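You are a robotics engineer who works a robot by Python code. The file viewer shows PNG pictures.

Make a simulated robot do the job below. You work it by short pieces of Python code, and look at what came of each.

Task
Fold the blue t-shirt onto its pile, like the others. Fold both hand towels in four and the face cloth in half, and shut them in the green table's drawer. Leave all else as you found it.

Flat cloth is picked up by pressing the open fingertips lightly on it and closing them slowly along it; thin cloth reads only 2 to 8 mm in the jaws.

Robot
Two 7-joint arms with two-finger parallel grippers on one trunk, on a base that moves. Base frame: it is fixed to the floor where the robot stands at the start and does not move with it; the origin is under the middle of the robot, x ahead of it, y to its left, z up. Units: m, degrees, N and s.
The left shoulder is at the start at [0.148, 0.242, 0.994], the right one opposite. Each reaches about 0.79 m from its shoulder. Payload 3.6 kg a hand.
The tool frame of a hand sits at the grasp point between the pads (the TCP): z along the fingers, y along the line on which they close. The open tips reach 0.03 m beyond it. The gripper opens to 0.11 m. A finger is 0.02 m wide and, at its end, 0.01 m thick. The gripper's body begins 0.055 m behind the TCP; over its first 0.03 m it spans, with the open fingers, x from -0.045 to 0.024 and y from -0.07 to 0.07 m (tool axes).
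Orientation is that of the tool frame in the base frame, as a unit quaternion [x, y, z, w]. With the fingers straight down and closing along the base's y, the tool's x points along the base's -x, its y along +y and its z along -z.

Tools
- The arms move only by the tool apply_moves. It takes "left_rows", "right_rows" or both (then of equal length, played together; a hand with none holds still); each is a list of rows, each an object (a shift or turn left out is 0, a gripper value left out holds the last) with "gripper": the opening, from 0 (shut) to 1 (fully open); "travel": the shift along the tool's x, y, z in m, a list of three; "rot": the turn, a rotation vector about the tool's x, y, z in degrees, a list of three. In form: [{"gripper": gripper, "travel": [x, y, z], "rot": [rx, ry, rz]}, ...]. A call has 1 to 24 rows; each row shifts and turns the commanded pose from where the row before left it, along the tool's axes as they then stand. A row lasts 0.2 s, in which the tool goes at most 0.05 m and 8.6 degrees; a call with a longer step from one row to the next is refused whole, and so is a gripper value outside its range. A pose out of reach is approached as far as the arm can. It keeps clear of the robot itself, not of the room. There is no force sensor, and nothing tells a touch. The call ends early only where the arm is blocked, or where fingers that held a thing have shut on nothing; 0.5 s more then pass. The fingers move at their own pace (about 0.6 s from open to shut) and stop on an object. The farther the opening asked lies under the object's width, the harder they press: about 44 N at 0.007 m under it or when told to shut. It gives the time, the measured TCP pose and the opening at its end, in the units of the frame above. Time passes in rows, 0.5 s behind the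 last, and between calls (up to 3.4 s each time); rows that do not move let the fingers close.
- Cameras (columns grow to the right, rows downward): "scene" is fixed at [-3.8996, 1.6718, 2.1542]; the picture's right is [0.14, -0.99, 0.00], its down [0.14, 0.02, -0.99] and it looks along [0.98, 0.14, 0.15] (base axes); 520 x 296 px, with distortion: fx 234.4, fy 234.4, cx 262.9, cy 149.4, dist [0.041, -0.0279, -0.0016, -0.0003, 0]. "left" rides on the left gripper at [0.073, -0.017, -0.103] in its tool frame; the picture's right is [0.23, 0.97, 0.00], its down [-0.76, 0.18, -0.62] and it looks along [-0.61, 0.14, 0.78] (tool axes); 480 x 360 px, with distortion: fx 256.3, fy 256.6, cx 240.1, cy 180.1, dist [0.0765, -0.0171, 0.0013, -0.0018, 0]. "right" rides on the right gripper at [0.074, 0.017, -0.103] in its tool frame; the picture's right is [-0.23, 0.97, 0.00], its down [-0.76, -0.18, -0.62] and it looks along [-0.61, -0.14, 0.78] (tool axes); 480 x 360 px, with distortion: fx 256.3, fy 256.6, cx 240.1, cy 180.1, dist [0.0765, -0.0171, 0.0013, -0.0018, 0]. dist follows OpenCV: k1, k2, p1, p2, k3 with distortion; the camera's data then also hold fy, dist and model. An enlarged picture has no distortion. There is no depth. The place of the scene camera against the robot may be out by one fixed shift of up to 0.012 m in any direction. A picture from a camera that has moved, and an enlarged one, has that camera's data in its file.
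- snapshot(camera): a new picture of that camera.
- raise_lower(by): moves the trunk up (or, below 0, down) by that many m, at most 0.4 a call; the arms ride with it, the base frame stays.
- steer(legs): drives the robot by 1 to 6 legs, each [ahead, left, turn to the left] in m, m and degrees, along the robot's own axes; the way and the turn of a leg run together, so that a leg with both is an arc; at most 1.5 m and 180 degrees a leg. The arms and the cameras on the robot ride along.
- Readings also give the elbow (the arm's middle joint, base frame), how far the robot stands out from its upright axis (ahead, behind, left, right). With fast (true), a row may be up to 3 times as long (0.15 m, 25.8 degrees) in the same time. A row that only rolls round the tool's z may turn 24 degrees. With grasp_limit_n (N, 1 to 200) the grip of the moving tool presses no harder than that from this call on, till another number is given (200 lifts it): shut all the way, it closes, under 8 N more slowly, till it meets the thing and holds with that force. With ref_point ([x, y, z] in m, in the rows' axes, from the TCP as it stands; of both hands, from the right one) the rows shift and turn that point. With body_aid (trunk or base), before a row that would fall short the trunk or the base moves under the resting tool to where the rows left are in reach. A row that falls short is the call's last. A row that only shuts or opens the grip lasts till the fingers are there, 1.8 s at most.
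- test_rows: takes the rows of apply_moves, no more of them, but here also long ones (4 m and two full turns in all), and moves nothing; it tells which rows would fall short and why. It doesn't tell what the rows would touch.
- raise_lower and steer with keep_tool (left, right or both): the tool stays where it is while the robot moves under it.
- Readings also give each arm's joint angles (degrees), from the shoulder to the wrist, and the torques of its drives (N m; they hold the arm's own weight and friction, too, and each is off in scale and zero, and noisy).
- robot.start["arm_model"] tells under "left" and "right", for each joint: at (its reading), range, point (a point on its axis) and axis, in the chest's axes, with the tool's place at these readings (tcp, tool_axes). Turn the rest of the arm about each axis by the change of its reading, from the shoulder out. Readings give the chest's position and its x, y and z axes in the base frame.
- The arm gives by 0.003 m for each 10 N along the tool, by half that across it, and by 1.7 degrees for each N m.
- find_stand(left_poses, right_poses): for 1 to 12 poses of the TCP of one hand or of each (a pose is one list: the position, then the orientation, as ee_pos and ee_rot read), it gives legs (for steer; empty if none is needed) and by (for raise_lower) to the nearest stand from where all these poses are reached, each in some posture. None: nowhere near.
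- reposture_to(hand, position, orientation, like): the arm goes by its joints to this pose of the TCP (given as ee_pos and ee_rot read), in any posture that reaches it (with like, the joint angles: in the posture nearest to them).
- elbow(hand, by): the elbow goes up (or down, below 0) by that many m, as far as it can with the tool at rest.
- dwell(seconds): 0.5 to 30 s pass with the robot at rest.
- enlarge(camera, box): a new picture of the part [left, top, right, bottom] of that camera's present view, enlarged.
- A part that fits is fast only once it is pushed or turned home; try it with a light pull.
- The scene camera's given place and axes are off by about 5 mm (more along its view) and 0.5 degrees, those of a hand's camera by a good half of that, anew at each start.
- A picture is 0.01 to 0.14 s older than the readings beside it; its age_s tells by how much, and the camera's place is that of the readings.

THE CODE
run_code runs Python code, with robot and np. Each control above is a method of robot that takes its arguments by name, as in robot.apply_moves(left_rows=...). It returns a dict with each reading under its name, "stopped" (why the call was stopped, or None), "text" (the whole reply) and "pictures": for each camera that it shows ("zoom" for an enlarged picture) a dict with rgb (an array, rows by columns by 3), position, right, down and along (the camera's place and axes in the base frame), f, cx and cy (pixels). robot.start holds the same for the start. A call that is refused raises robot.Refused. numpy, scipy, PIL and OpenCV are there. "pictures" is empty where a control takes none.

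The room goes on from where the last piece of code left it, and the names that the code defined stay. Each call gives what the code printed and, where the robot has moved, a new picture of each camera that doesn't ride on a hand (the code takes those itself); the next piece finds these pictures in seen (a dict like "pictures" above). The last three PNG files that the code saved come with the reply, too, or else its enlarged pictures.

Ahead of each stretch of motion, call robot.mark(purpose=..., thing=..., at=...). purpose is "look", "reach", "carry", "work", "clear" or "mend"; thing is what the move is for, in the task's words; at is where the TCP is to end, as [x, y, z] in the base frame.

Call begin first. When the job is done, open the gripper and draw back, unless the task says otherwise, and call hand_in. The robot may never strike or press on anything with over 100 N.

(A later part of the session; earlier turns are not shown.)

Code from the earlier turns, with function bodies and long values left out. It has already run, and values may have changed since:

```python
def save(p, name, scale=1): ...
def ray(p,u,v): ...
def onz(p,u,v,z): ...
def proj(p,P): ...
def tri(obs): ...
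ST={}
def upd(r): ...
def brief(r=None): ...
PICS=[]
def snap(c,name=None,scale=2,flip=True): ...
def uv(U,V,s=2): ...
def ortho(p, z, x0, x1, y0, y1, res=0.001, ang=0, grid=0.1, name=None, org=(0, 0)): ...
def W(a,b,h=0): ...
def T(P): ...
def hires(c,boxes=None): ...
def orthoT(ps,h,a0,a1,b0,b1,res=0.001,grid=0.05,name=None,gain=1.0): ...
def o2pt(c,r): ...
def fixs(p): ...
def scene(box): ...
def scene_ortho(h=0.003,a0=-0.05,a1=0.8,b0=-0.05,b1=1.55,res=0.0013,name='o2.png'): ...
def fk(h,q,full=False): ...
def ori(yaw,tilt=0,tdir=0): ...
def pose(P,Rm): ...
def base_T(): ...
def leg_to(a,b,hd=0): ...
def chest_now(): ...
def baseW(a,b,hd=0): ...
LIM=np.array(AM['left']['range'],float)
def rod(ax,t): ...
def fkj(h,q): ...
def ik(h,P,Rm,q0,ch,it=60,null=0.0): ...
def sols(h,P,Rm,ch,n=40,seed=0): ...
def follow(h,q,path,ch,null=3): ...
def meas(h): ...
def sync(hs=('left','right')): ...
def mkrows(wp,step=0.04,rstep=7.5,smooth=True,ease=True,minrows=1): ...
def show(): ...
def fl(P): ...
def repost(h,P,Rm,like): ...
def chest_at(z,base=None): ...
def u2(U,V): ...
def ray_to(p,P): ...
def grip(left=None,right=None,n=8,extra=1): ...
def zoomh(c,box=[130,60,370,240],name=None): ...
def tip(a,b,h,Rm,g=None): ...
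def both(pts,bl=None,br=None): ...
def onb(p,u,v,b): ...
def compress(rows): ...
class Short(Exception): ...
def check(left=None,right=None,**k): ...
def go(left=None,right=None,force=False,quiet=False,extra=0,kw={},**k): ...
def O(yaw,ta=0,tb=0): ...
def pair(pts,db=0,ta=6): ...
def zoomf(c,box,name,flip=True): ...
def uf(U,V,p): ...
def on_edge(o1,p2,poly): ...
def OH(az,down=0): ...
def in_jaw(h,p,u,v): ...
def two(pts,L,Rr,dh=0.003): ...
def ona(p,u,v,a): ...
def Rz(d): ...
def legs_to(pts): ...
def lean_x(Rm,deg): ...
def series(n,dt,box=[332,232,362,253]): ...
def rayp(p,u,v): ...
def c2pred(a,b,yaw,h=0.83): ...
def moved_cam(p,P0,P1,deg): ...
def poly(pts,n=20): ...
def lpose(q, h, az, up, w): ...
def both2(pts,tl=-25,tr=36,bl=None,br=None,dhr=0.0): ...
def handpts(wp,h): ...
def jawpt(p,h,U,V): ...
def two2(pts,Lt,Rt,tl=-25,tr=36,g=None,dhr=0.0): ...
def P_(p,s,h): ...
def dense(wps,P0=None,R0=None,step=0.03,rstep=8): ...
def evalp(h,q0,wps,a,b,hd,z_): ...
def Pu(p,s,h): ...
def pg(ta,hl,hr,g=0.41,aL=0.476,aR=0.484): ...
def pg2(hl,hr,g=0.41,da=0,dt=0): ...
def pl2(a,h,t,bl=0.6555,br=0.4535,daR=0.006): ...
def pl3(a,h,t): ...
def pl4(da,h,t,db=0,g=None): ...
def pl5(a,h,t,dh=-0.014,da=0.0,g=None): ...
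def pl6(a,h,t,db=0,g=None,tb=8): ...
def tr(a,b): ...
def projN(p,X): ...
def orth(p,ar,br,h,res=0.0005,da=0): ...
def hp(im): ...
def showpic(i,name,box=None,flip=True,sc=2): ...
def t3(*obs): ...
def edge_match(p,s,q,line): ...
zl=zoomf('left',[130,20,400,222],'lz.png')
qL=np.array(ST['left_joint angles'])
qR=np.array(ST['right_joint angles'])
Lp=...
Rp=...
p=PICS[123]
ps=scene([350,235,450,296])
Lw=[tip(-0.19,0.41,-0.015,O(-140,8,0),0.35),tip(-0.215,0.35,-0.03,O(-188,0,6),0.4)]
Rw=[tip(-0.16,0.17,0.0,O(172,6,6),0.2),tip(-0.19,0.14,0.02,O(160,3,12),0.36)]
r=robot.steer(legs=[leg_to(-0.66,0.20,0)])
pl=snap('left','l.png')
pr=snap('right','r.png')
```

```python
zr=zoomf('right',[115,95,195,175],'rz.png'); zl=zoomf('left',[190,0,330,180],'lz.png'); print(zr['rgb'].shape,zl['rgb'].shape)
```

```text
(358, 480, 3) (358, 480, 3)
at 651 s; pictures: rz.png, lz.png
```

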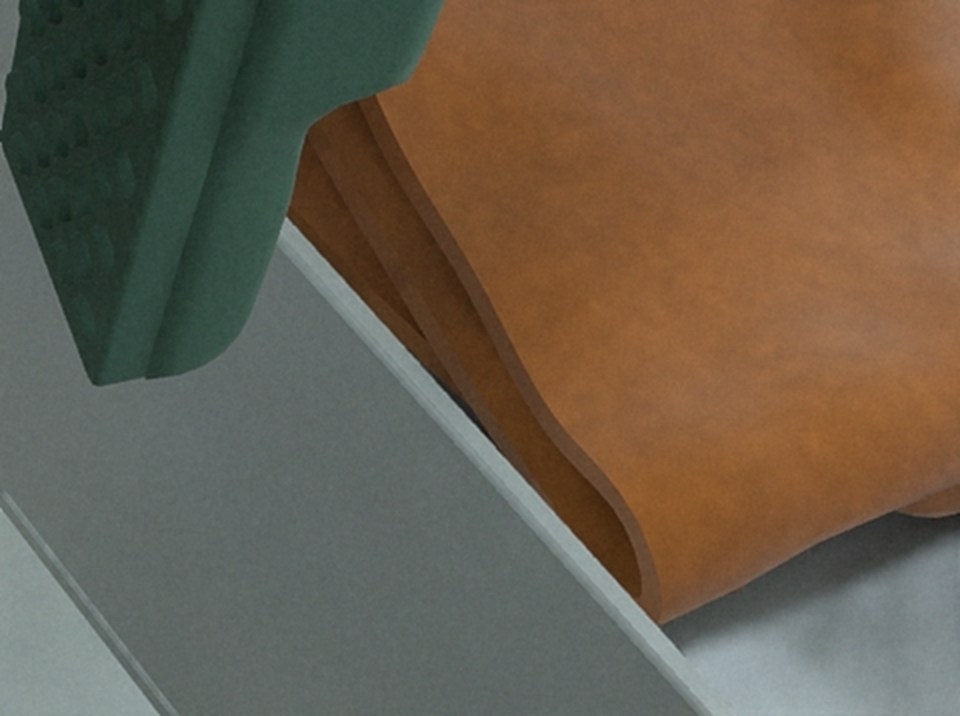

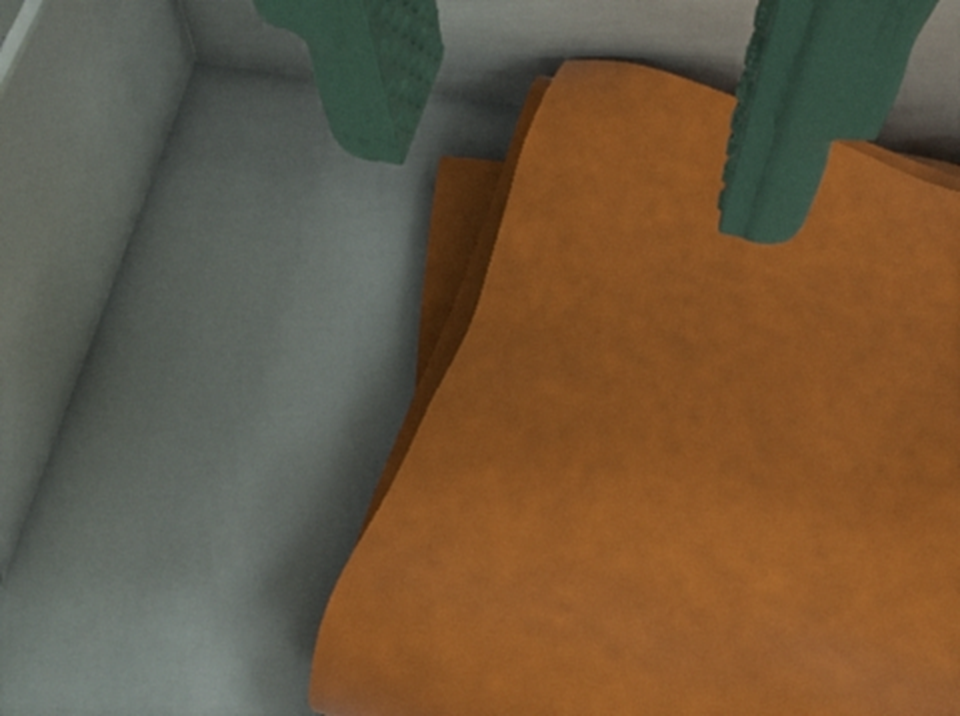

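```python
L1=[(562,62),(540,110),(512,180),(492,260),(470,325),(440,385),(400,465),(365,530),(330,600),(312,680)]
L2=[(536,78),(518,130),(500,170),(485,220),(460,290),(435,350),(413,400),(385,465),(367,520)]
L3=[(441,157),(432,220),(422,300),(415,390)]
for s in [(376,97),(420,190),(465,260),(510,340),(555,420),(620,495),(655,570)]: print('L1',s,edge_match(zr,s,zl,L1))
for s in [(322,135),(360,195),(400,275),(440,345),(480,410),(520,465)]: print('L2',s,edge_match(zr,s,zl,L2))
for s in [(360,285),(400,315),(425,340)]: print('L3',s,edge_match(zr,s,zl,L3))
p134=PICS[134]
print('L3 corner',t3((zl,(441,157)),(p134,(395,472))),'L1 corner',t3((zl,(562,62)),(p134,(355,415))))
for h in (-0.128,-0.132,-0.136): print(h,[P_(zl,s,h).round(3)[:2] for s in L3])
print('floor corner',P_(zl,(195,62),-0.138).round(3),P_(pl,(178,718),-0.138).round(3),P_(pl,(955,478),-0.138).round(3))
```

```text
L1 (376, 97) (array([-0.2634,  0.1893, -0.1268]), array([493., 257.]), 0.0)
L1 (420, 190) (array([-0.2473,  0.1859, -0.1306]), array([468., 330.]), 0.0)
L1 (465, 260) (array([-0.2335,  0.1816, -0.1295]), array([439., 388.]), 0.0)
L1 (510, 340) (array([-0.2193,  0.177 , -0.1294]), array([405., 454.]), 0.0)
L1 (555, 420) (array([-0.2057,  0.1722, -0.1289]), array([369., 522.]), 0.0)
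L1 (620, 495) (array([-0.1914,  0.1681, -0.125 ]), array([331., 599.]), 0.0)
L1 (655, 570) (array([-0.1809,  0.1673, -0.1292]), array([315., 667.]), 0.0)
L2 (322, 135) (array([-0.2656,  0.1839, -0.1367]), array([470., 263.]), 0.0001)
L2 (360, 195) (array([-0.2533,  0.1813, -0.137 ]), array([451., 312.]), 0.0)
L2 (400, 275) (array([-0.2391,  0.1776, -0.1387]), array([425., 373.]), 0.0)
L2 (440, 345) (array([-0.2263,  0.1743, -0.1391]), array([399., 431.]), 0.0001)
L2 (480, 410) (array([-0.2147,  0.1718, -0.1395]), array([378., 487.]), 0.0)
L2 (520, 465) (array([-0.2066,  0.1709, -0.1396]), array([367., 519.]), 0.0018)
L3 (360, 285) (array([-0.2426,  0.1752, -0.1448]), array([417., 366.]), 0.0)
L3 (400, 315) (array([-0.2357,  0.1758, -0.1427]), array([415., 388.]), 0.0011)
L3 (425, 340) (array([-0.2325,  0.1758, -0.1413]), array([415., 388.]), 0.0037)
L3 corner (array([-0.2927,  0.1711, -0.1411]), array([0.0028, 0.0028])) L1 corner (array([-0.3106,  0.1985, -0.1173]), array([0.003, 0.003]))
-0.128 [array([-0.288,  0.173]), array([-0.271,  0.174]), array([-0.252,  0.175]), array([-0.232,  0.177])]
-0.132 [array([-0.29 ,  0.173]), array([-0.273,  0.174]), array([-0.253,  0.175]), array([-0.233,  0.177])]
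-0.136 [array([-0.293,  0.173]), array([-0.275,  0.173]), array([-0.255,  0.174]), array([-0.234,  0.176])]
floor corner [-0.312  0.104 -0.138] [-0.17   0.106 -0.138] [-0.313  0.459 -0.138]
at 651 s; pictures: none, as the robot has not moved
```

```python
zl_a=zl
oA=O(-195,0,12)
w=tip(-0.243,0.186,-0.105,oA,0.37); print(handpts(w,'left'),handpts(tip(-0.243,0.186,-0.13,oA,0.37),'left'))
go(left=[w],step=0.025)
zl=zoomf('left',[170,0,330,220],'lz.png'); zr=zoomf('right',[115,95,195,175],'rz.png')
```

```text
{'cam': array([-0.167,  0.156,  0.025]), 'body_minh': np.float64(-0.037), 'body_b': (np.float64(0.09), np.float64(0.246))} {'cam': array([-0.167,  0.156, -0.   ]), 'body_minh': np.float64(-0.062), 'body_b': (np.float64(0.09), np.float64(0.246))}
 left: T=[-0.243   0.179  -0.0752] cmd-meas=[ 0.0195  0.7794 -0.4556] mm, rot err 0.1 w=0.0424 q=[85.4, -3.3, -116.0, 79.3, -129.5, 89.7, 48.3] tq=[19.51, -2.32, 6.02, 0.81]
 right: T=[-0.2131 -0.0203  0.0492] cmd-meas=[0.1951 0.3632 0.2   ] mm, rot err 0.1 w=0.04 q=[84.8, 57.5, -91.0, 117.3, -125.4, 81.3, 57.0] tq=[11.0, 2.22, 9.0, 1.41]
 t 652.2 base [-0.6587  0.1968 -0.2   ] chest 1.1281
at 652 s; pictures: scene, lz.png, rz.png
```

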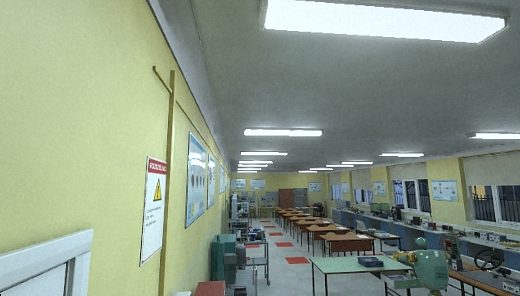

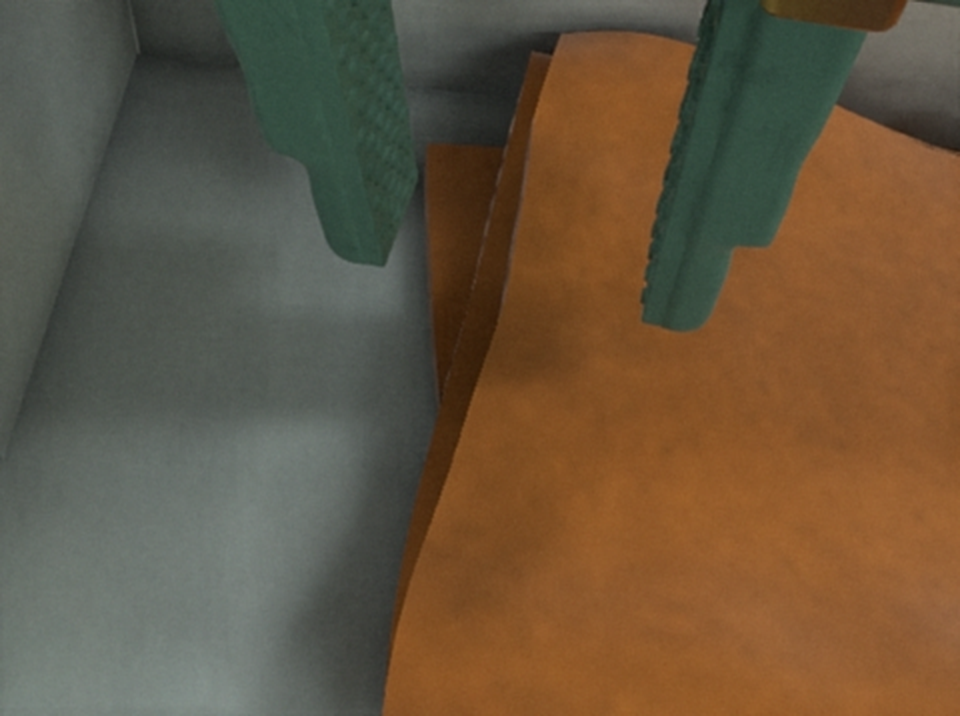

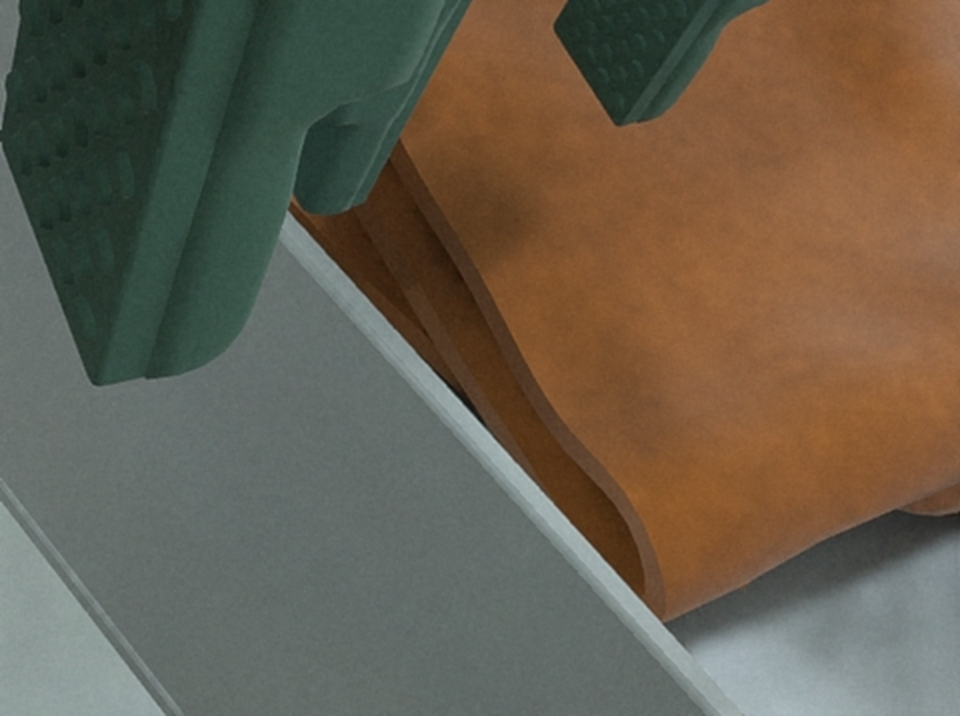

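```python
pl_a=PICS[175]; pl=snap('left','l.png')
print('L3 corner',t3((zl,(427,144)),(zl_a,(441,157))),'L2',t3((zl,(531,52)),(zl_a,(536,78))),'L1',t3((zl,(560,34)),(zl_a,(564,61))),'floor corner',t3((zl,(137,53)),(zl_a,(194,60))))
for h in (-0.05,-0.055,-0.06): print(h,[P_(pl_a,s,h).round(3)[:2] for s in [(265,279),(150,490),(28,715)]])
Pt,Rt_=meas('left'); tips=[Pt+Rt_.apply([0.01,y,0.03]) for y in(0.0212,-0.0212)]; print([T(x).round(4) for x in tips])
print('tip by stereo',t3((zl,(643,321)),(zr,(615,126))),t3((zl,(386,266)),(zr,(366,203))))
```

```text
pic 177 left [ 0.3277 -0.0573  0.8024]
L3 corner (array([-0.2907,  0.1731, -0.1327]), array([0.0002, 0.0002])) L2 (array([-0.3046,  0.1939, -0.1126]), array([0.0002, 0.0002])) L1 (array([-0.3085,  0.2002, -0.1094]), array([0.0002, 0.0002])) floor corner (array([-0.3121,  0.1039, -0.1368]), array([0.0003, 0.0003]))
-0.05 [array([-0.306,  0.107]), array([-0.217,  0.105]), array([-0.165,  0.105])]
-0.055 [array([-0.311,  0.104]), array([-0.219,  0.103]), array([-0.165,  0.103])]
-0.06 [array([-0.316,  0.101]), array([-0.221,  0.1  ]), array([-0.165,  0.1  ])]
[array([-0.2389,  0.1627, -0.1094]), array([-0.2279,  0.2028, -0.1008])]
tip by stereo (array([-0.2381,  0.2123, -0.1147]), array([0.0016, 0.0016])) (array([-0.2473,  0.1643, -0.1184]), array([0.0019, 0.0019]))
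at 652 s; pictures: l.png
```

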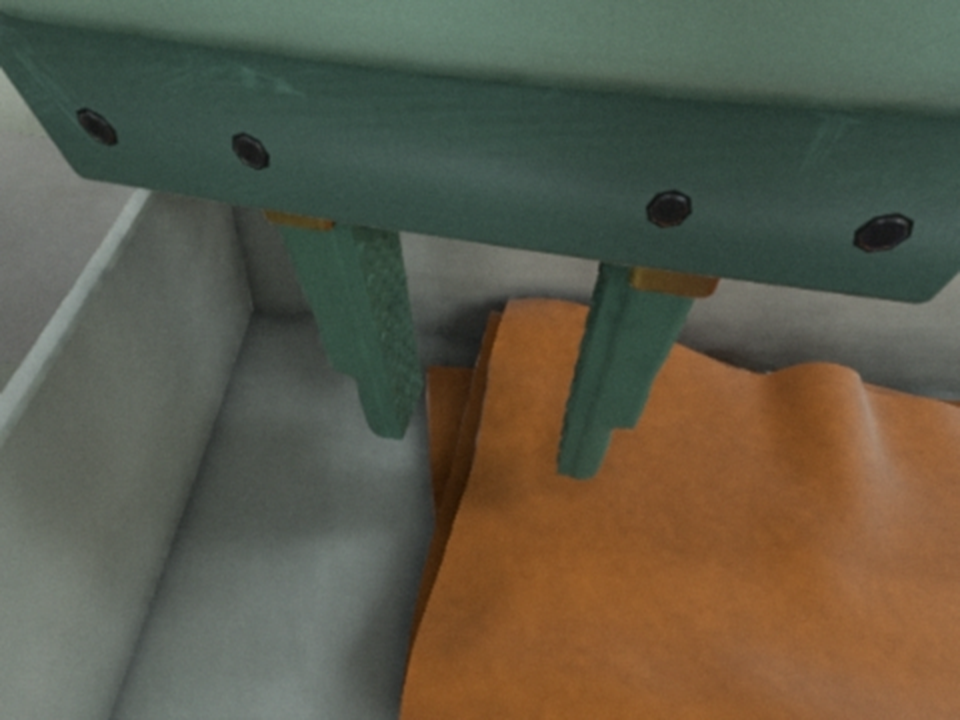

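```python
oA=O(-186,0,11)
w=tip(-0.238,0.1985,-0.1272,oA,0.44); print(handpts(w,'left'))
go(left=[tip(-0.239,0.1975,-0.113,oA,0.44),w],step=0.008,minrows=5)
zl=zoomf('left',[170,30,330,200],'lz.png'); zr=zoomf('right',[115,95,195,175],'rz.png')
```

```text
{'cam': array([-0.163,  0.182,  0.005]), 'body_minh': np.float64(-0.058), 'body_b': (np.float64(0.106), np.float64(0.255))}
 left: T=[-0.2378  0.1921 -0.0976] cmd-meas=[-0.1598  0.6618 -0.1512] mm, rot err 0.2 w=0.0485 q=[82.1, -0.9, -115.4, 77.7, -132.0, 87.4, 55.8] tq=[17.37, -2.94, 5.57, 1.47]
 right: T=[-0.2131 -0.0204  0.0491] cmd-meas=[0.2196 0.4602 0.3   ] mm, rot err 0.1 w=0.04 q=[84.8, 57.5, -91.0, 117.3, -125.4, 81.2, 57.0] tq=[11.04, 1.53, 8.93, 1.54]
 t 654.1 base [-0.6587  0.1968 -0.2   ] chest 1.1281
at 654 s; pictures: scene, lz.png, rz.png
```

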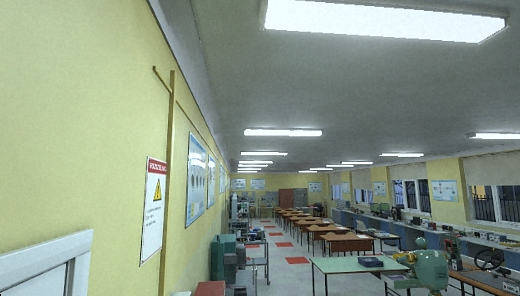

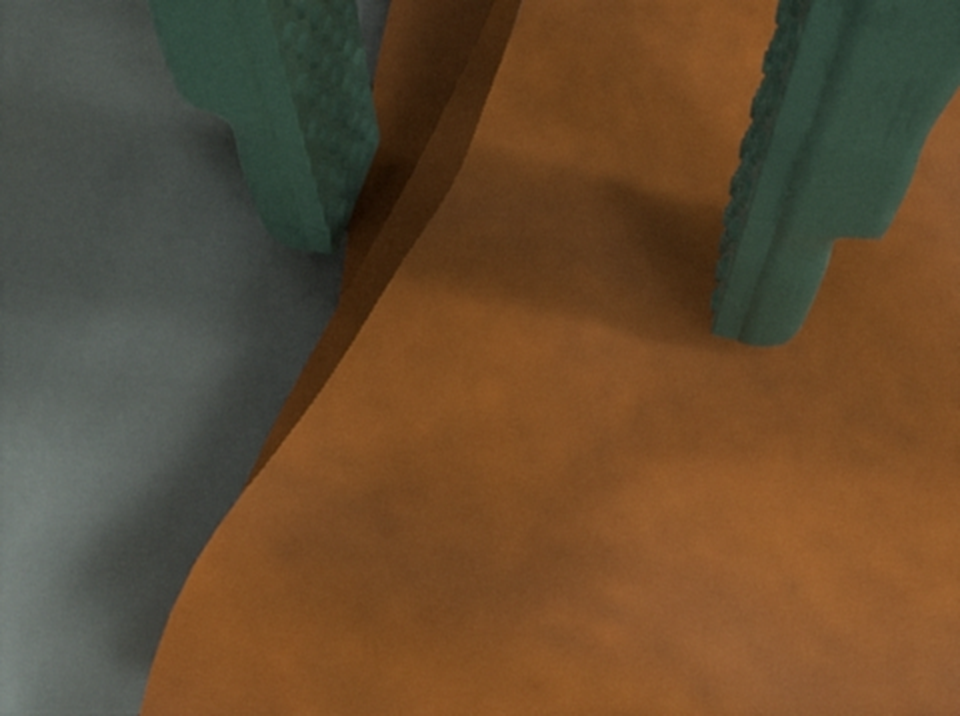

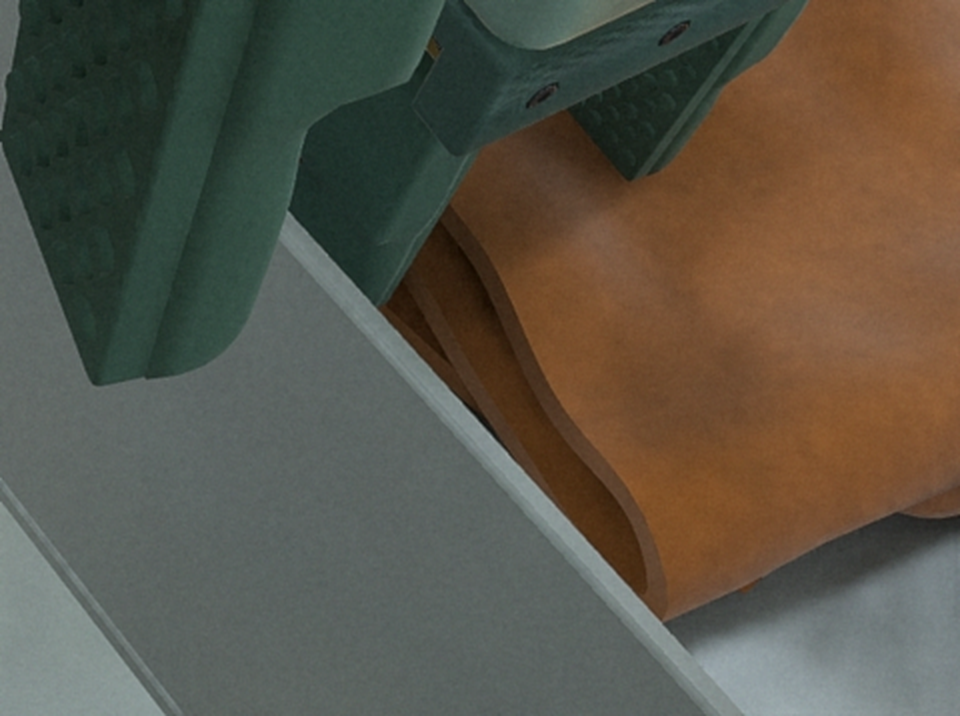

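```python
go(left=[tip(-0.236,0.2195,-0.1232,O(-186,0,17),0)],minrows=10,ease=False,extra=2)
zl=zoomf('left',[150,30,330,220],'lz.png'); zr=zoomf('right',[100,95,195,185],'rz.png')
```

```text
left: T=[-0.2368  0.2098 -0.0946] cmd-meas=[0.771  0.9371 0.0891] mm, rot err 0.3 w=0.0091 q=[84.0, -2.5, -118.6, 77.0, -131.6, 92.0, 54.7] tq=[18.0, -2.07, 5.5, 0.41]
 right: T=[-0.2131 -0.0204  0.0491] cmd-meas=[0.2196 0.4602 0.3   ] mm, rot err 0.1 w=0.04 q=[84.8, 57.5, -91.0, 117.3, -125.3, 81.2, 57.0] tq=[10.97, 1.8, 9.03, 1.76]
 t 656.5 base [-0.6587  0.1968 -0.2   ] chest 1.1281
at 657 s; pictures: scene, lz.png, rz.png
```

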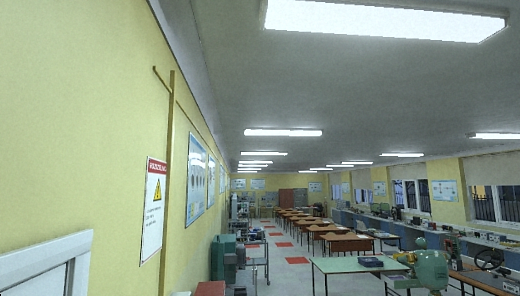

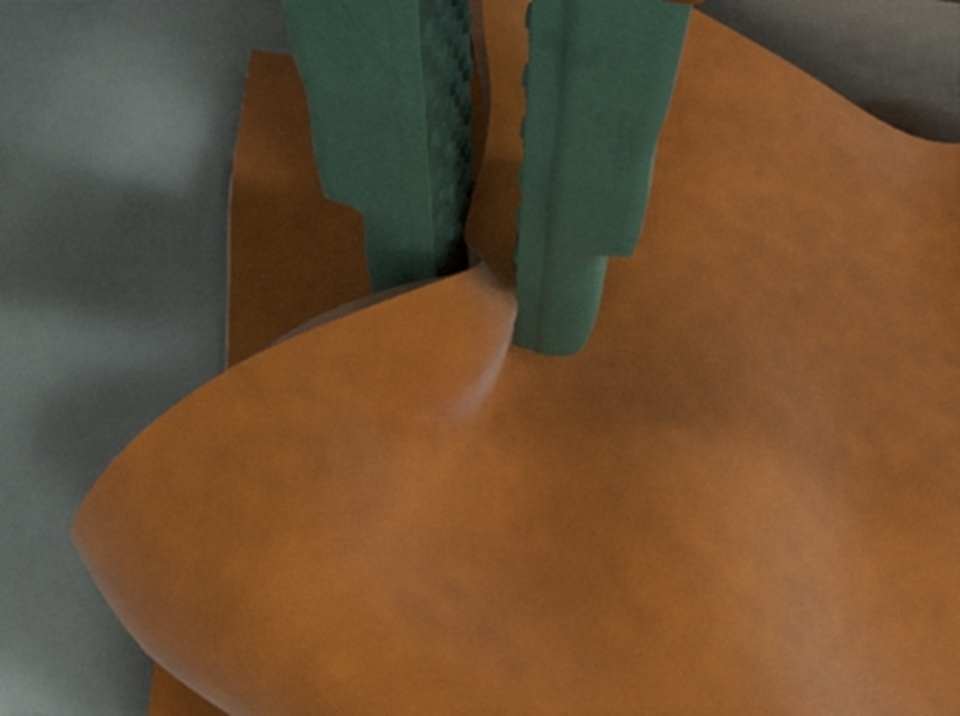

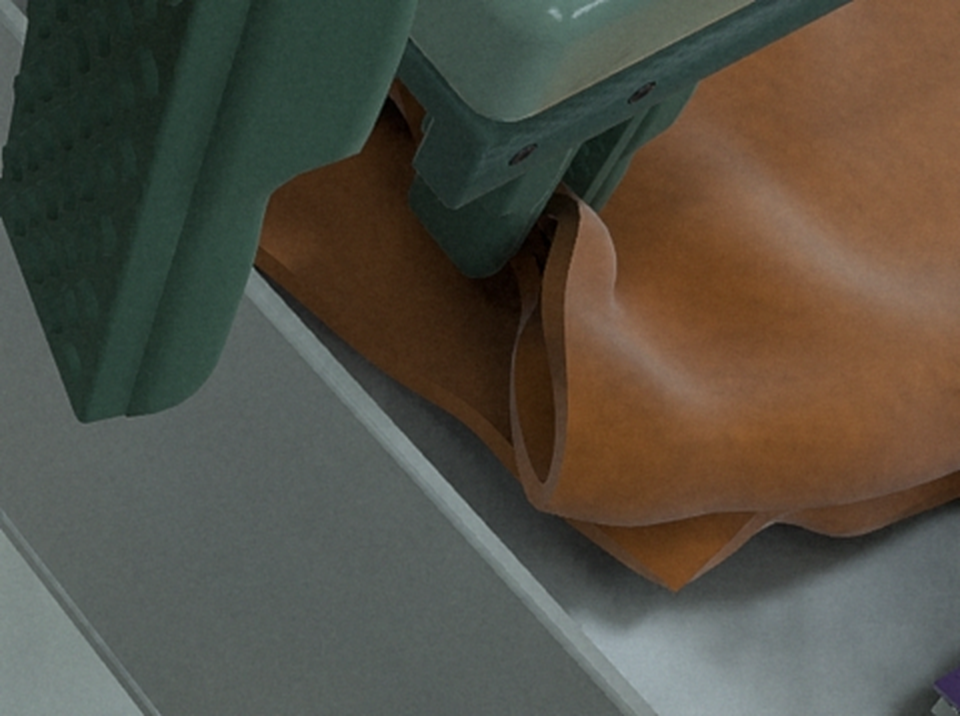

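```python
Lw=[tip(-0.234,0.25,-0.06,O(-186,0,14),None),tip(-0.23,0.34,0.015,O(-184,0,5),None),tip(-0.225,0.47,0.06,O(-182,0,-8),None)]
Rw=[tip(-0.21,-0.01,0.02,O(162,3,11),None),tip(-0.215,0.06,0.015,O(170,3,8),None),tip(-0.23,0.16,-0.01,O(180,5,4),0.41)]
go(left=Lw,right=Rw,step=0.025)
pl=snap('left','l.png'); pr=snap('right','r.png')
```

```text
left: T=[-0.2254  0.4732  0.0903] cmd-meas=[ 0.4194  1.0211 -0.592 ] mm, rot err 0.1 w=0.009 q=[105.5, 65.8, -107.7, 119.7, -115.0, 83.4, 27.3] tq=[15.14, -1.35, 6.83, 0.81]
 right: T=[-0.2328  0.1576  0.0195] cmd-meas=[0.2308 0.2801 0.313 ] mm, rot err 0.1 w=0.043 q=[86.6, 22.3, -99.1, 109.2, -140.8, 91.8, 63.2] tq=[12.84, 0.01, 9.19, 2.33]
 t 660.0 base [-0.6587  0.1968 -0.2   ] chest 1.1281
pic 178 left [0.2585 0.2828 0.9681]
pic 179 right [ 0.3327 -0.0802  0.9046]
at 660 s; pictures: scene, l.png, r.png
```

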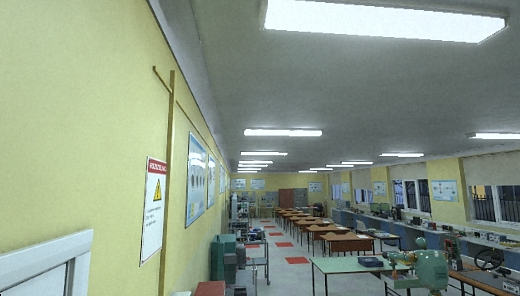

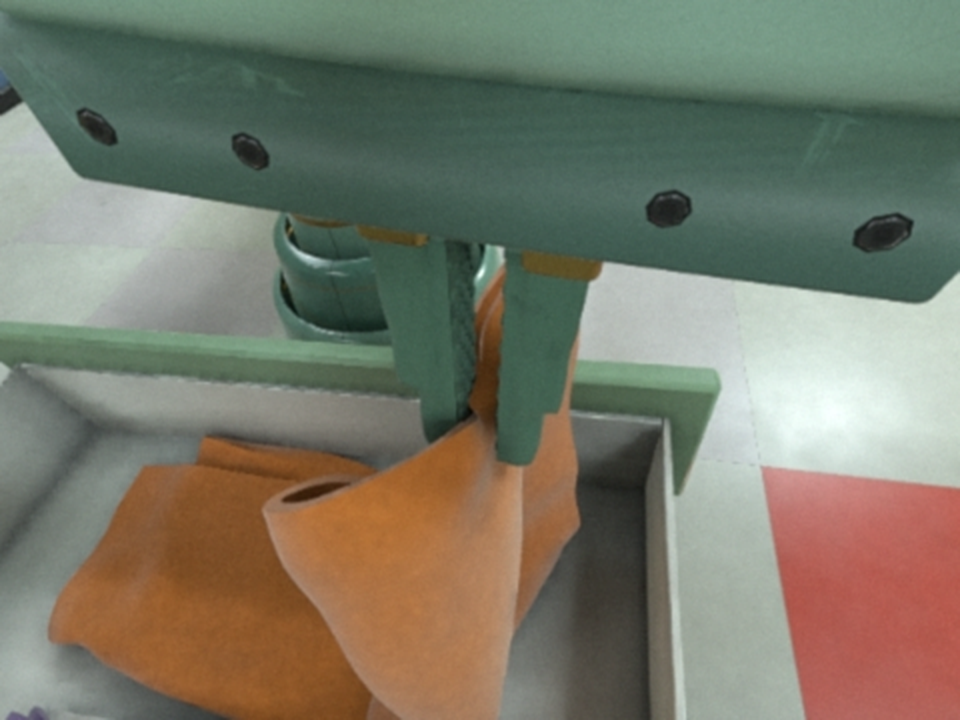

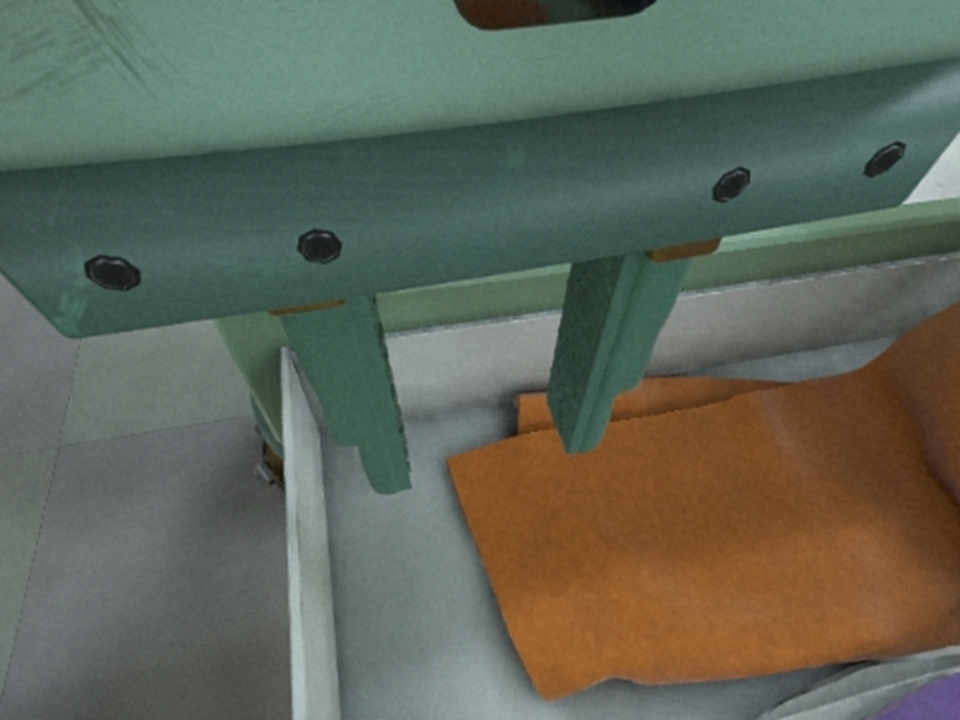

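```python
for nm,s,h in [('L3',(448,458),-0.135),('L4',(520,393),-0.128),('L4',(520,393),-0.135),('cross',(517,435),-0.133),('far',(549,700),-0.133),('kink',(615,678),-0.13),('crease',(700,684),-0.132),('crease',(860,660),-0.13),('L3 edge',(760,394),-0.128),('L3 edge',(860,370),-0.125),('L4 edge',(680,377),-0.13)]: print(nm,P_(pr,s,h).round(3))
for nm,s,h in [('L3',(143,466),-0.133),('L4',(206,436),-0.128),('far',(50,639),-0.131)]: print('left',nm,P_(pl,s,h).round(3))
print(t3((pr,(448,458)),(pl,(143,466))),t3((pr,(520,393)),(pl,(206,436))))
zr=zoomf('right',[0,0,280,190],'rz.png'); zl=zoomf('left',[280,20,480,170],'lz.png')
ps=scene([378,255,418,285]); save(ps,'s.png',2)
```

```text
L3 [-0.279  0.165 -0.135]
L4 [-0.307  0.213 -0.128]
L4 [-0.311  0.215 -0.135]
cross [-0.284  0.205 -0.133]
far [-0.164  0.185 -0.133]
kink [-0.165  0.215 -0.13 ]
crease [-0.156  0.251 -0.132]
crease [-0.15   0.325 -0.13 ]
L3 edge [-0.281  0.355 -0.128]
L3 edge [-0.285  0.424 -0.125]
L4 edge [-0.302  0.314 -0.13 ]
left L3 [-0.285  0.165 -0.133]
left L4 [-0.313  0.206 -0.128]
left far [-0.17   0.184 -0.131]
(array([-0.2818,  0.1647, -0.1343]), array([0.0033, 0.0033])) (array([-0.3073,  0.2116, -0.123 ]), array([0.0025, 0.0025]))
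at 660 s; pictures: rz.png, lz.png, s.png
```

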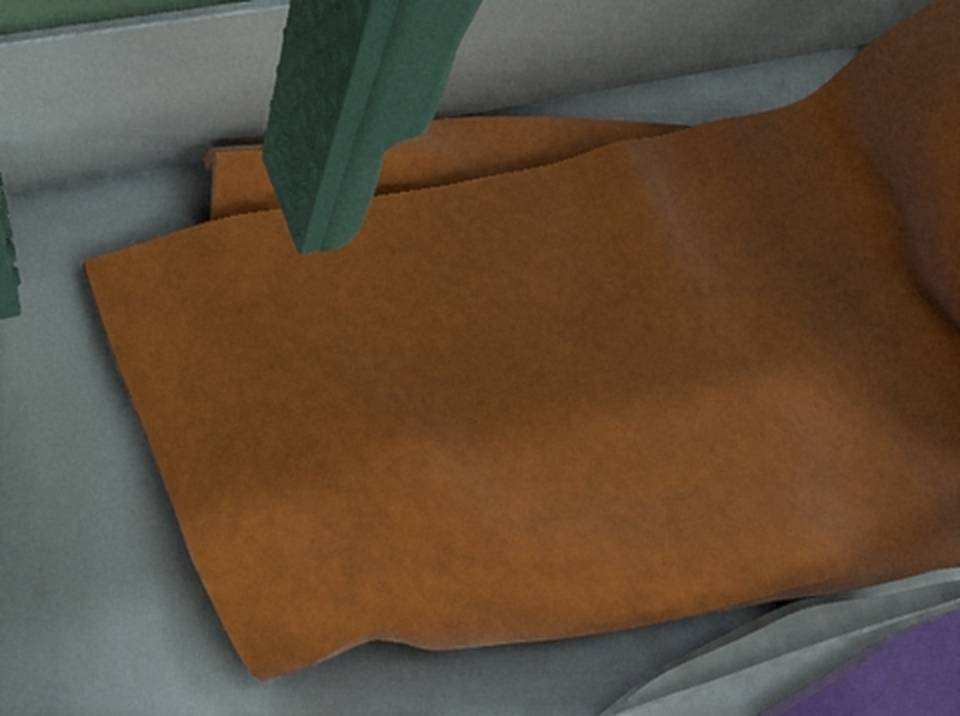

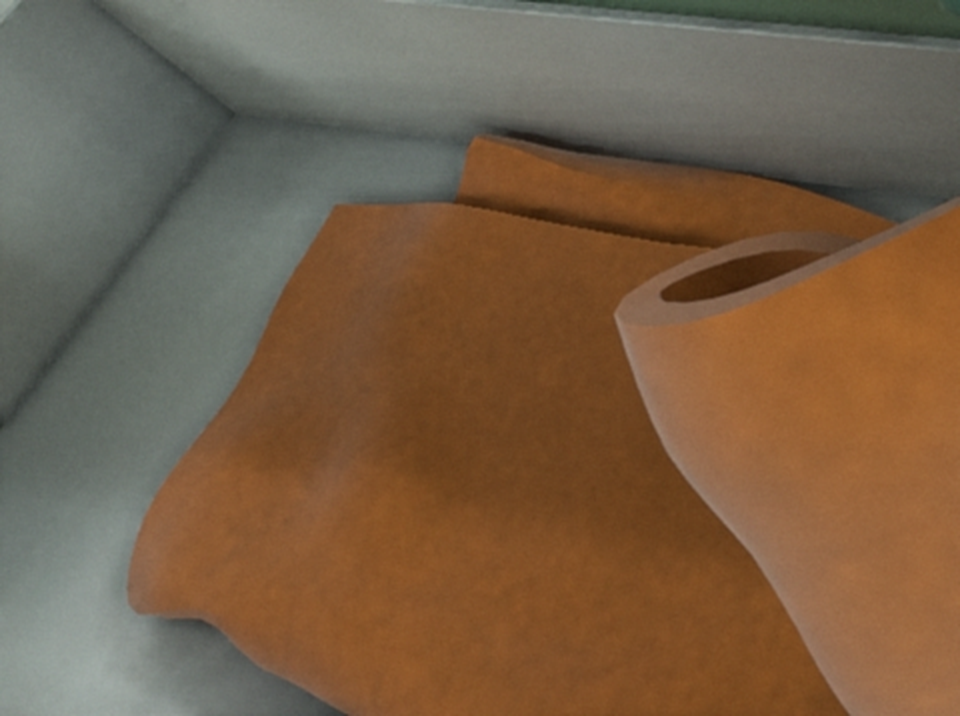

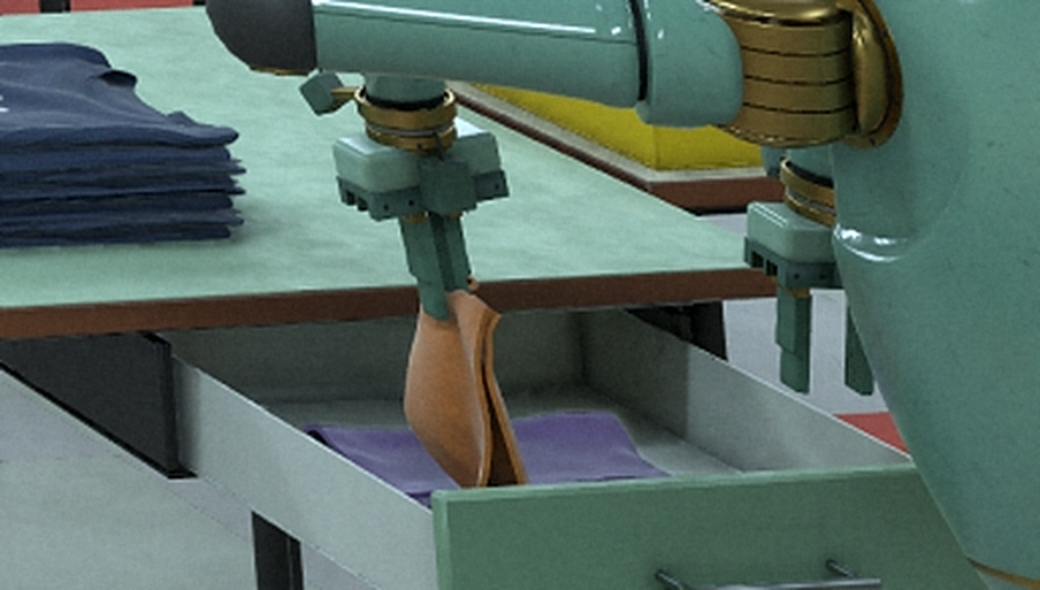

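```python
oR=O(180,-4,3)
w=tip(-0.2625,0.1825,-0.135,oR,0.38); print(handpts(w,'right'))
go(right=[tip(-0.25,0.178,-0.07,O(180,0,3),0.38),tip(-0.2625,0.1835,-0.118,oR,0.38)],step=0.025)
pr=snap('right','r.png')
print(P_(pr,(448,458),-0.135))
```

```text
{'cam': array([-0.179,  0.159, -0.009]), 'body_minh': np.float64(-0.056), 'body_b': (np.float64(0.106), np.float64(0.248))}
 left: T=[-0.2254  0.4731  0.0902] cmd-meas=[ 0.4439  1.118  -0.492 ] mm, rot err 0.1 w=0.009 q=[105.5, 65.7, -107.7, 119.7, -115.1, 83.5, 27.4] tq=[14.27, -0.75, 7.24, -0.06]
 right: T=[-0.261   0.1822 -0.0876] cmd-meas=[ 0.575  -0.2538 -0.5141] mm, rot err 0.2 w=0.043 q=[74.0, 14.6, -102.1, 92.5, -139.0, 84.4, 59.1] tq=[12.33, -0.76, 7.87, 3.15]
 t 661.9 base [-0.6587  0.1968 -0.2   ] chest 1.1281
pic 180 right [ 0.3147 -0.057   0.7865]
[-0.2691  0.175  -0.135 ]
at 662 s; pictures: scene, r.png
```

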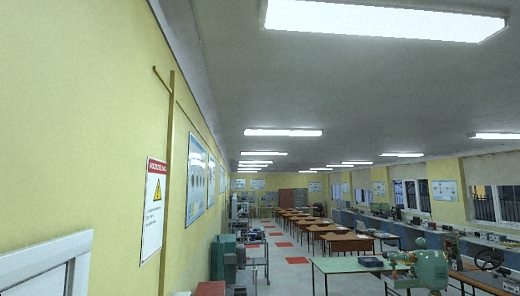

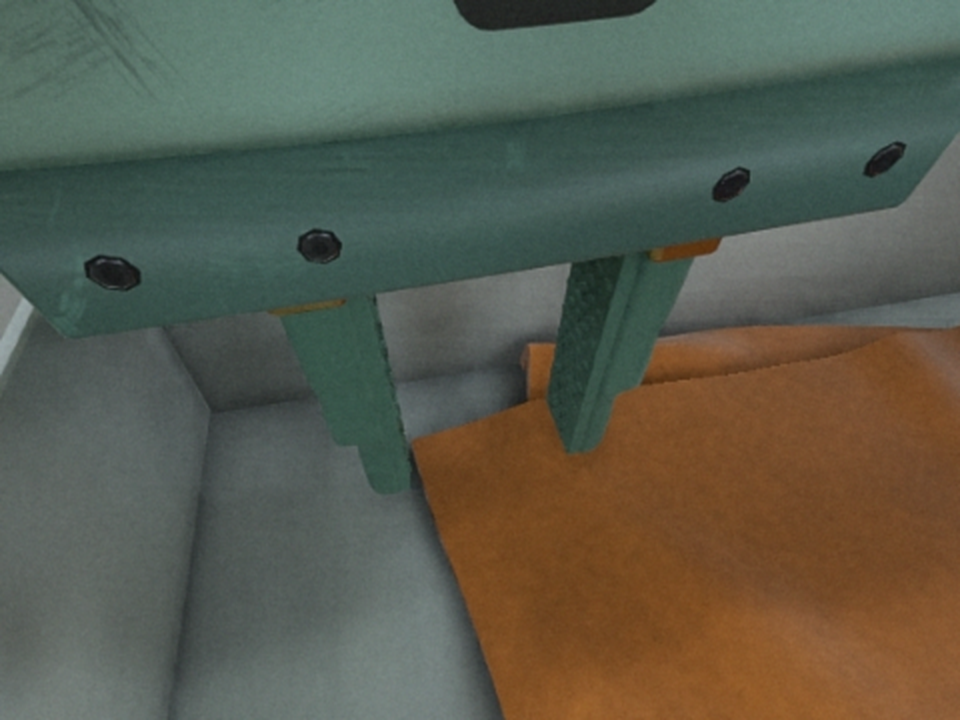

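```python
p179=PICS[179]
print('L3',t3((pr,(411,440)),(p179,(448,458))),'L4',t3((pr,(528,343)),(p179,(520,393))),'floor corner',t3((pr,(212,412)),(p179,(326,431))))
for s,h in [((212,412),-0.138),((170,718),-0.138),((450,568),-0.134),((500,718),-0.134),((528,400),-0.13)]: print(s,P_(pr,s,h).round(4))
Pt,Rt_=meas('right'); print([T(Pt+Rt_.apply([0.01,y,0.03])).round(4) for y in(0.0215,-0.0215)])
print([proj(pr,Pt+Rt_.apply([0.01,y,0.03]))[0] for y in(0.0215,-0.0215)],uf(411,488,pr),uf(567,452,pr))
zr=zoomf('right',[150,120,290,225],'rz.png')
```

```text
L3 (array([-0.2785,  0.1645, -0.135 ]), array([0.0002, 0.0002])) L4 (array([-0.3067,  0.2126, -0.127 ]), array([0., 0.])) floor corner (array([-0.3073,  0.1009, -0.1378]), array([0.0016, 0.0016]))
(212, 412) [-0.3061  0.0999 -0.138 ]
(170, 718) [-0.2181  0.1013 -0.138 ]
(450, 568) [-0.2345  0.1689 -0.134 ]
(500, 718) [-0.1999  0.1737 -0.134 ]
(528, 400) [-0.283   0.2057 -0.13  ]
[array([-0.2531,  0.1623, -0.1193]), array([-0.253 ,  0.2053, -0.117 ])]
[array([272.6177, 116.8465]), array([198.2321, 132.7824])] (273.75, 115.25) (195.75, 133.25)
at 662 s; pictures: rz.png
```

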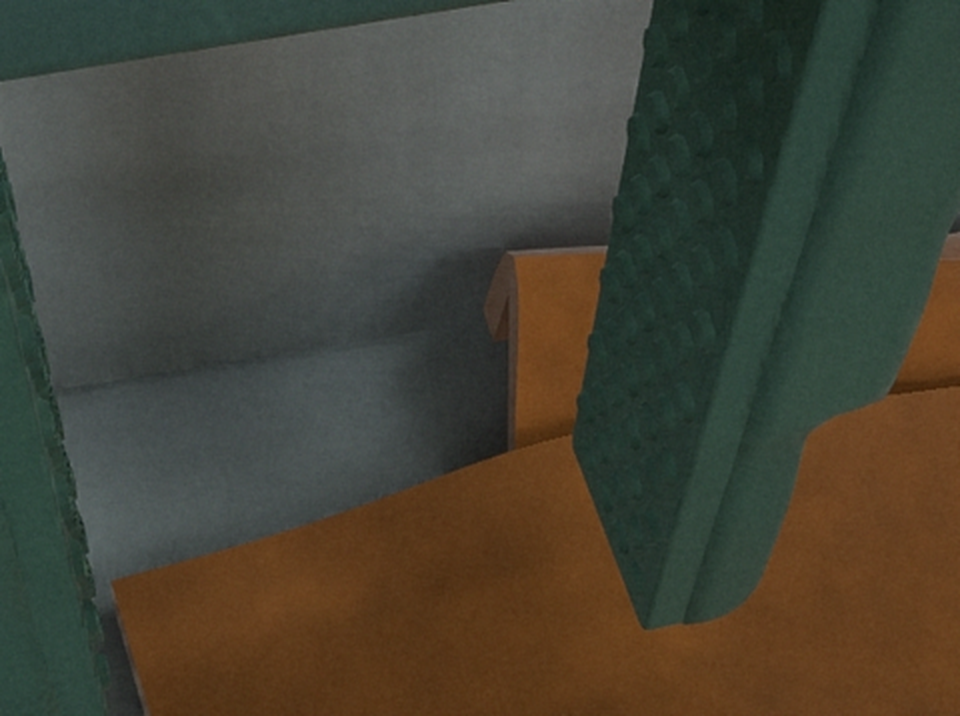

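```python
go(right=[tip(-0.2625,0.1822,-0.1355,oR,0.38)],step=0.008,minrows=4)
go(right=[tip(-0.2625,0.195,-0.1345,O(180,-4,7),0)],minrows=9,ease=False,extra=2)
zr=zoomf('right',[150,70,330,205],'rz.png')
```

```text
left: T=[-0.2256  0.473   0.0902] cmd-meas=[ 0.5654  1.1904 -0.492 ] mm, rot err 0.2 w=0.009 q=[105.5, 65.7, -107.7, 119.7, -115.1, 83.5, 27.4] tq=[14.28, -1.09, 7.31, 0.21]
 right: T=[-0.2604  0.1807 -0.1052] cmd-meas=[ 0.0214 -0.0728 -0.4141] mm, rot err 0.2 w=0.043 q=[72.0, 14.1, -102.5, 89.8, -139.5, 82.3, 58.5] tq=[12.18, -0.74, 8.25, 3.01]
 t 663.2 base [-0.6587  0.1968 -0.2   ] chest 1.1281
 left: T=[-0.2256  0.473   0.0902] cmd-meas=[ 0.5654  1.1904 -0.492 ] mm, rot err 0.2 w=0.009 q=[105.5, 65.7, -107.7, 119.7, -115.1, 83.5, 27.4] tq=[14.94, -0.95, 7.14, 0.17]
 right: T=[-0.2605  0.1915 -0.1037] cmd-meas=[ 0.0631 -0.1952 -1.0961] mm, rot err 0.2 w=0.0 q=[70.6, 14.7, -100.4, 89.8, -138.7, 79.5, 58.0] tq=[11.44, -2.32, 8.15, 3.01]
 t 665.5 base [-0.6587  0.1968 -0.2   ] chest 1.1281
at 666 s; pictures: scene, rz.png
```

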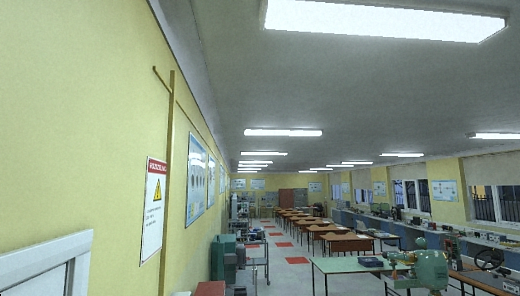

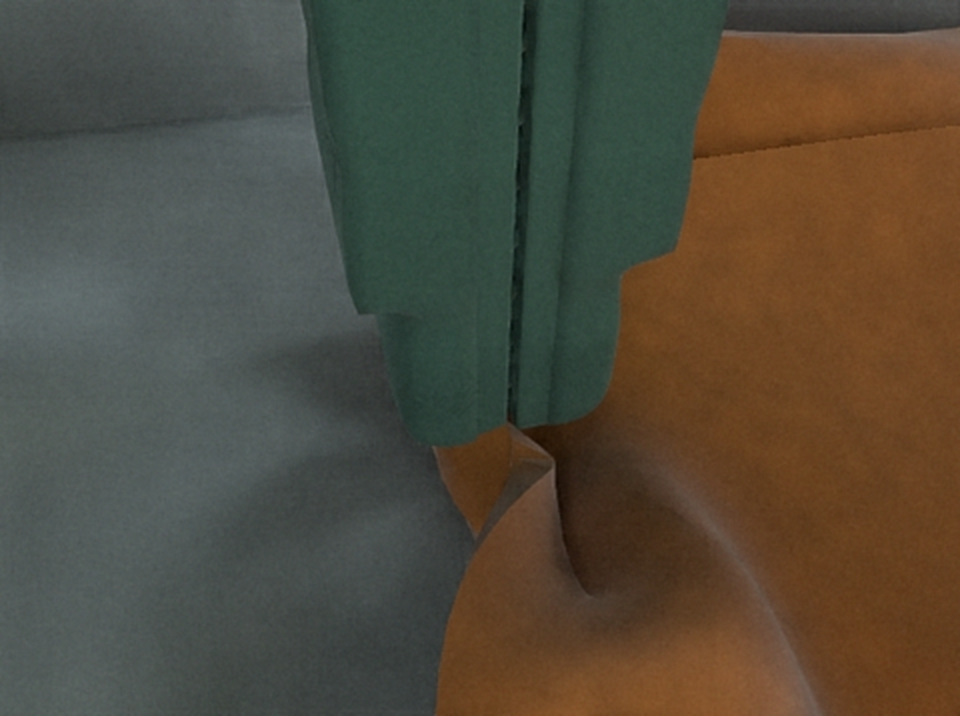

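```python
go(right=[tip(-0.2625,0.1845,-0.1335,O(180,-4,4),0.34),tip(-0.2625,0.184,-0.12,O(180,-4,4),0.36)],step=0.004,minrows=7,ease=False,extra=1)
zr=zoomf('right',[150,50,330,185],'rz.png'); pr=snap('right','r.png')
```

```text
left: T=[-0.2255  0.473   0.0903] cmd-meas=[ 0.4685  1.215  -0.592 ] mm, rot err 0.2 w=0.009 q=[105.5, 65.7, -107.7, 119.7, -115.1, 83.5, 27.4] tq=[14.25, -0.79, 7.17, 0.07]
 right: T=[-0.2609  0.1825 -0.0896] cmd-meas=[ 0.5014 -0.566  -0.546 ] mm, rot err 0.4 w=0.0381 q=[73.2, 15.3, -101.4, 92.5, -138.8, 83.1, 58.8] tq=[12.5, -0.99, 7.96, 3.01]
 t 667.2 base [-0.6587  0.1968 -0.2   ] chest 1.1281
pic 181 right [ 0.3154 -0.059   0.7838]
at 667 s; pictures: scene, rz.png, r.png
```

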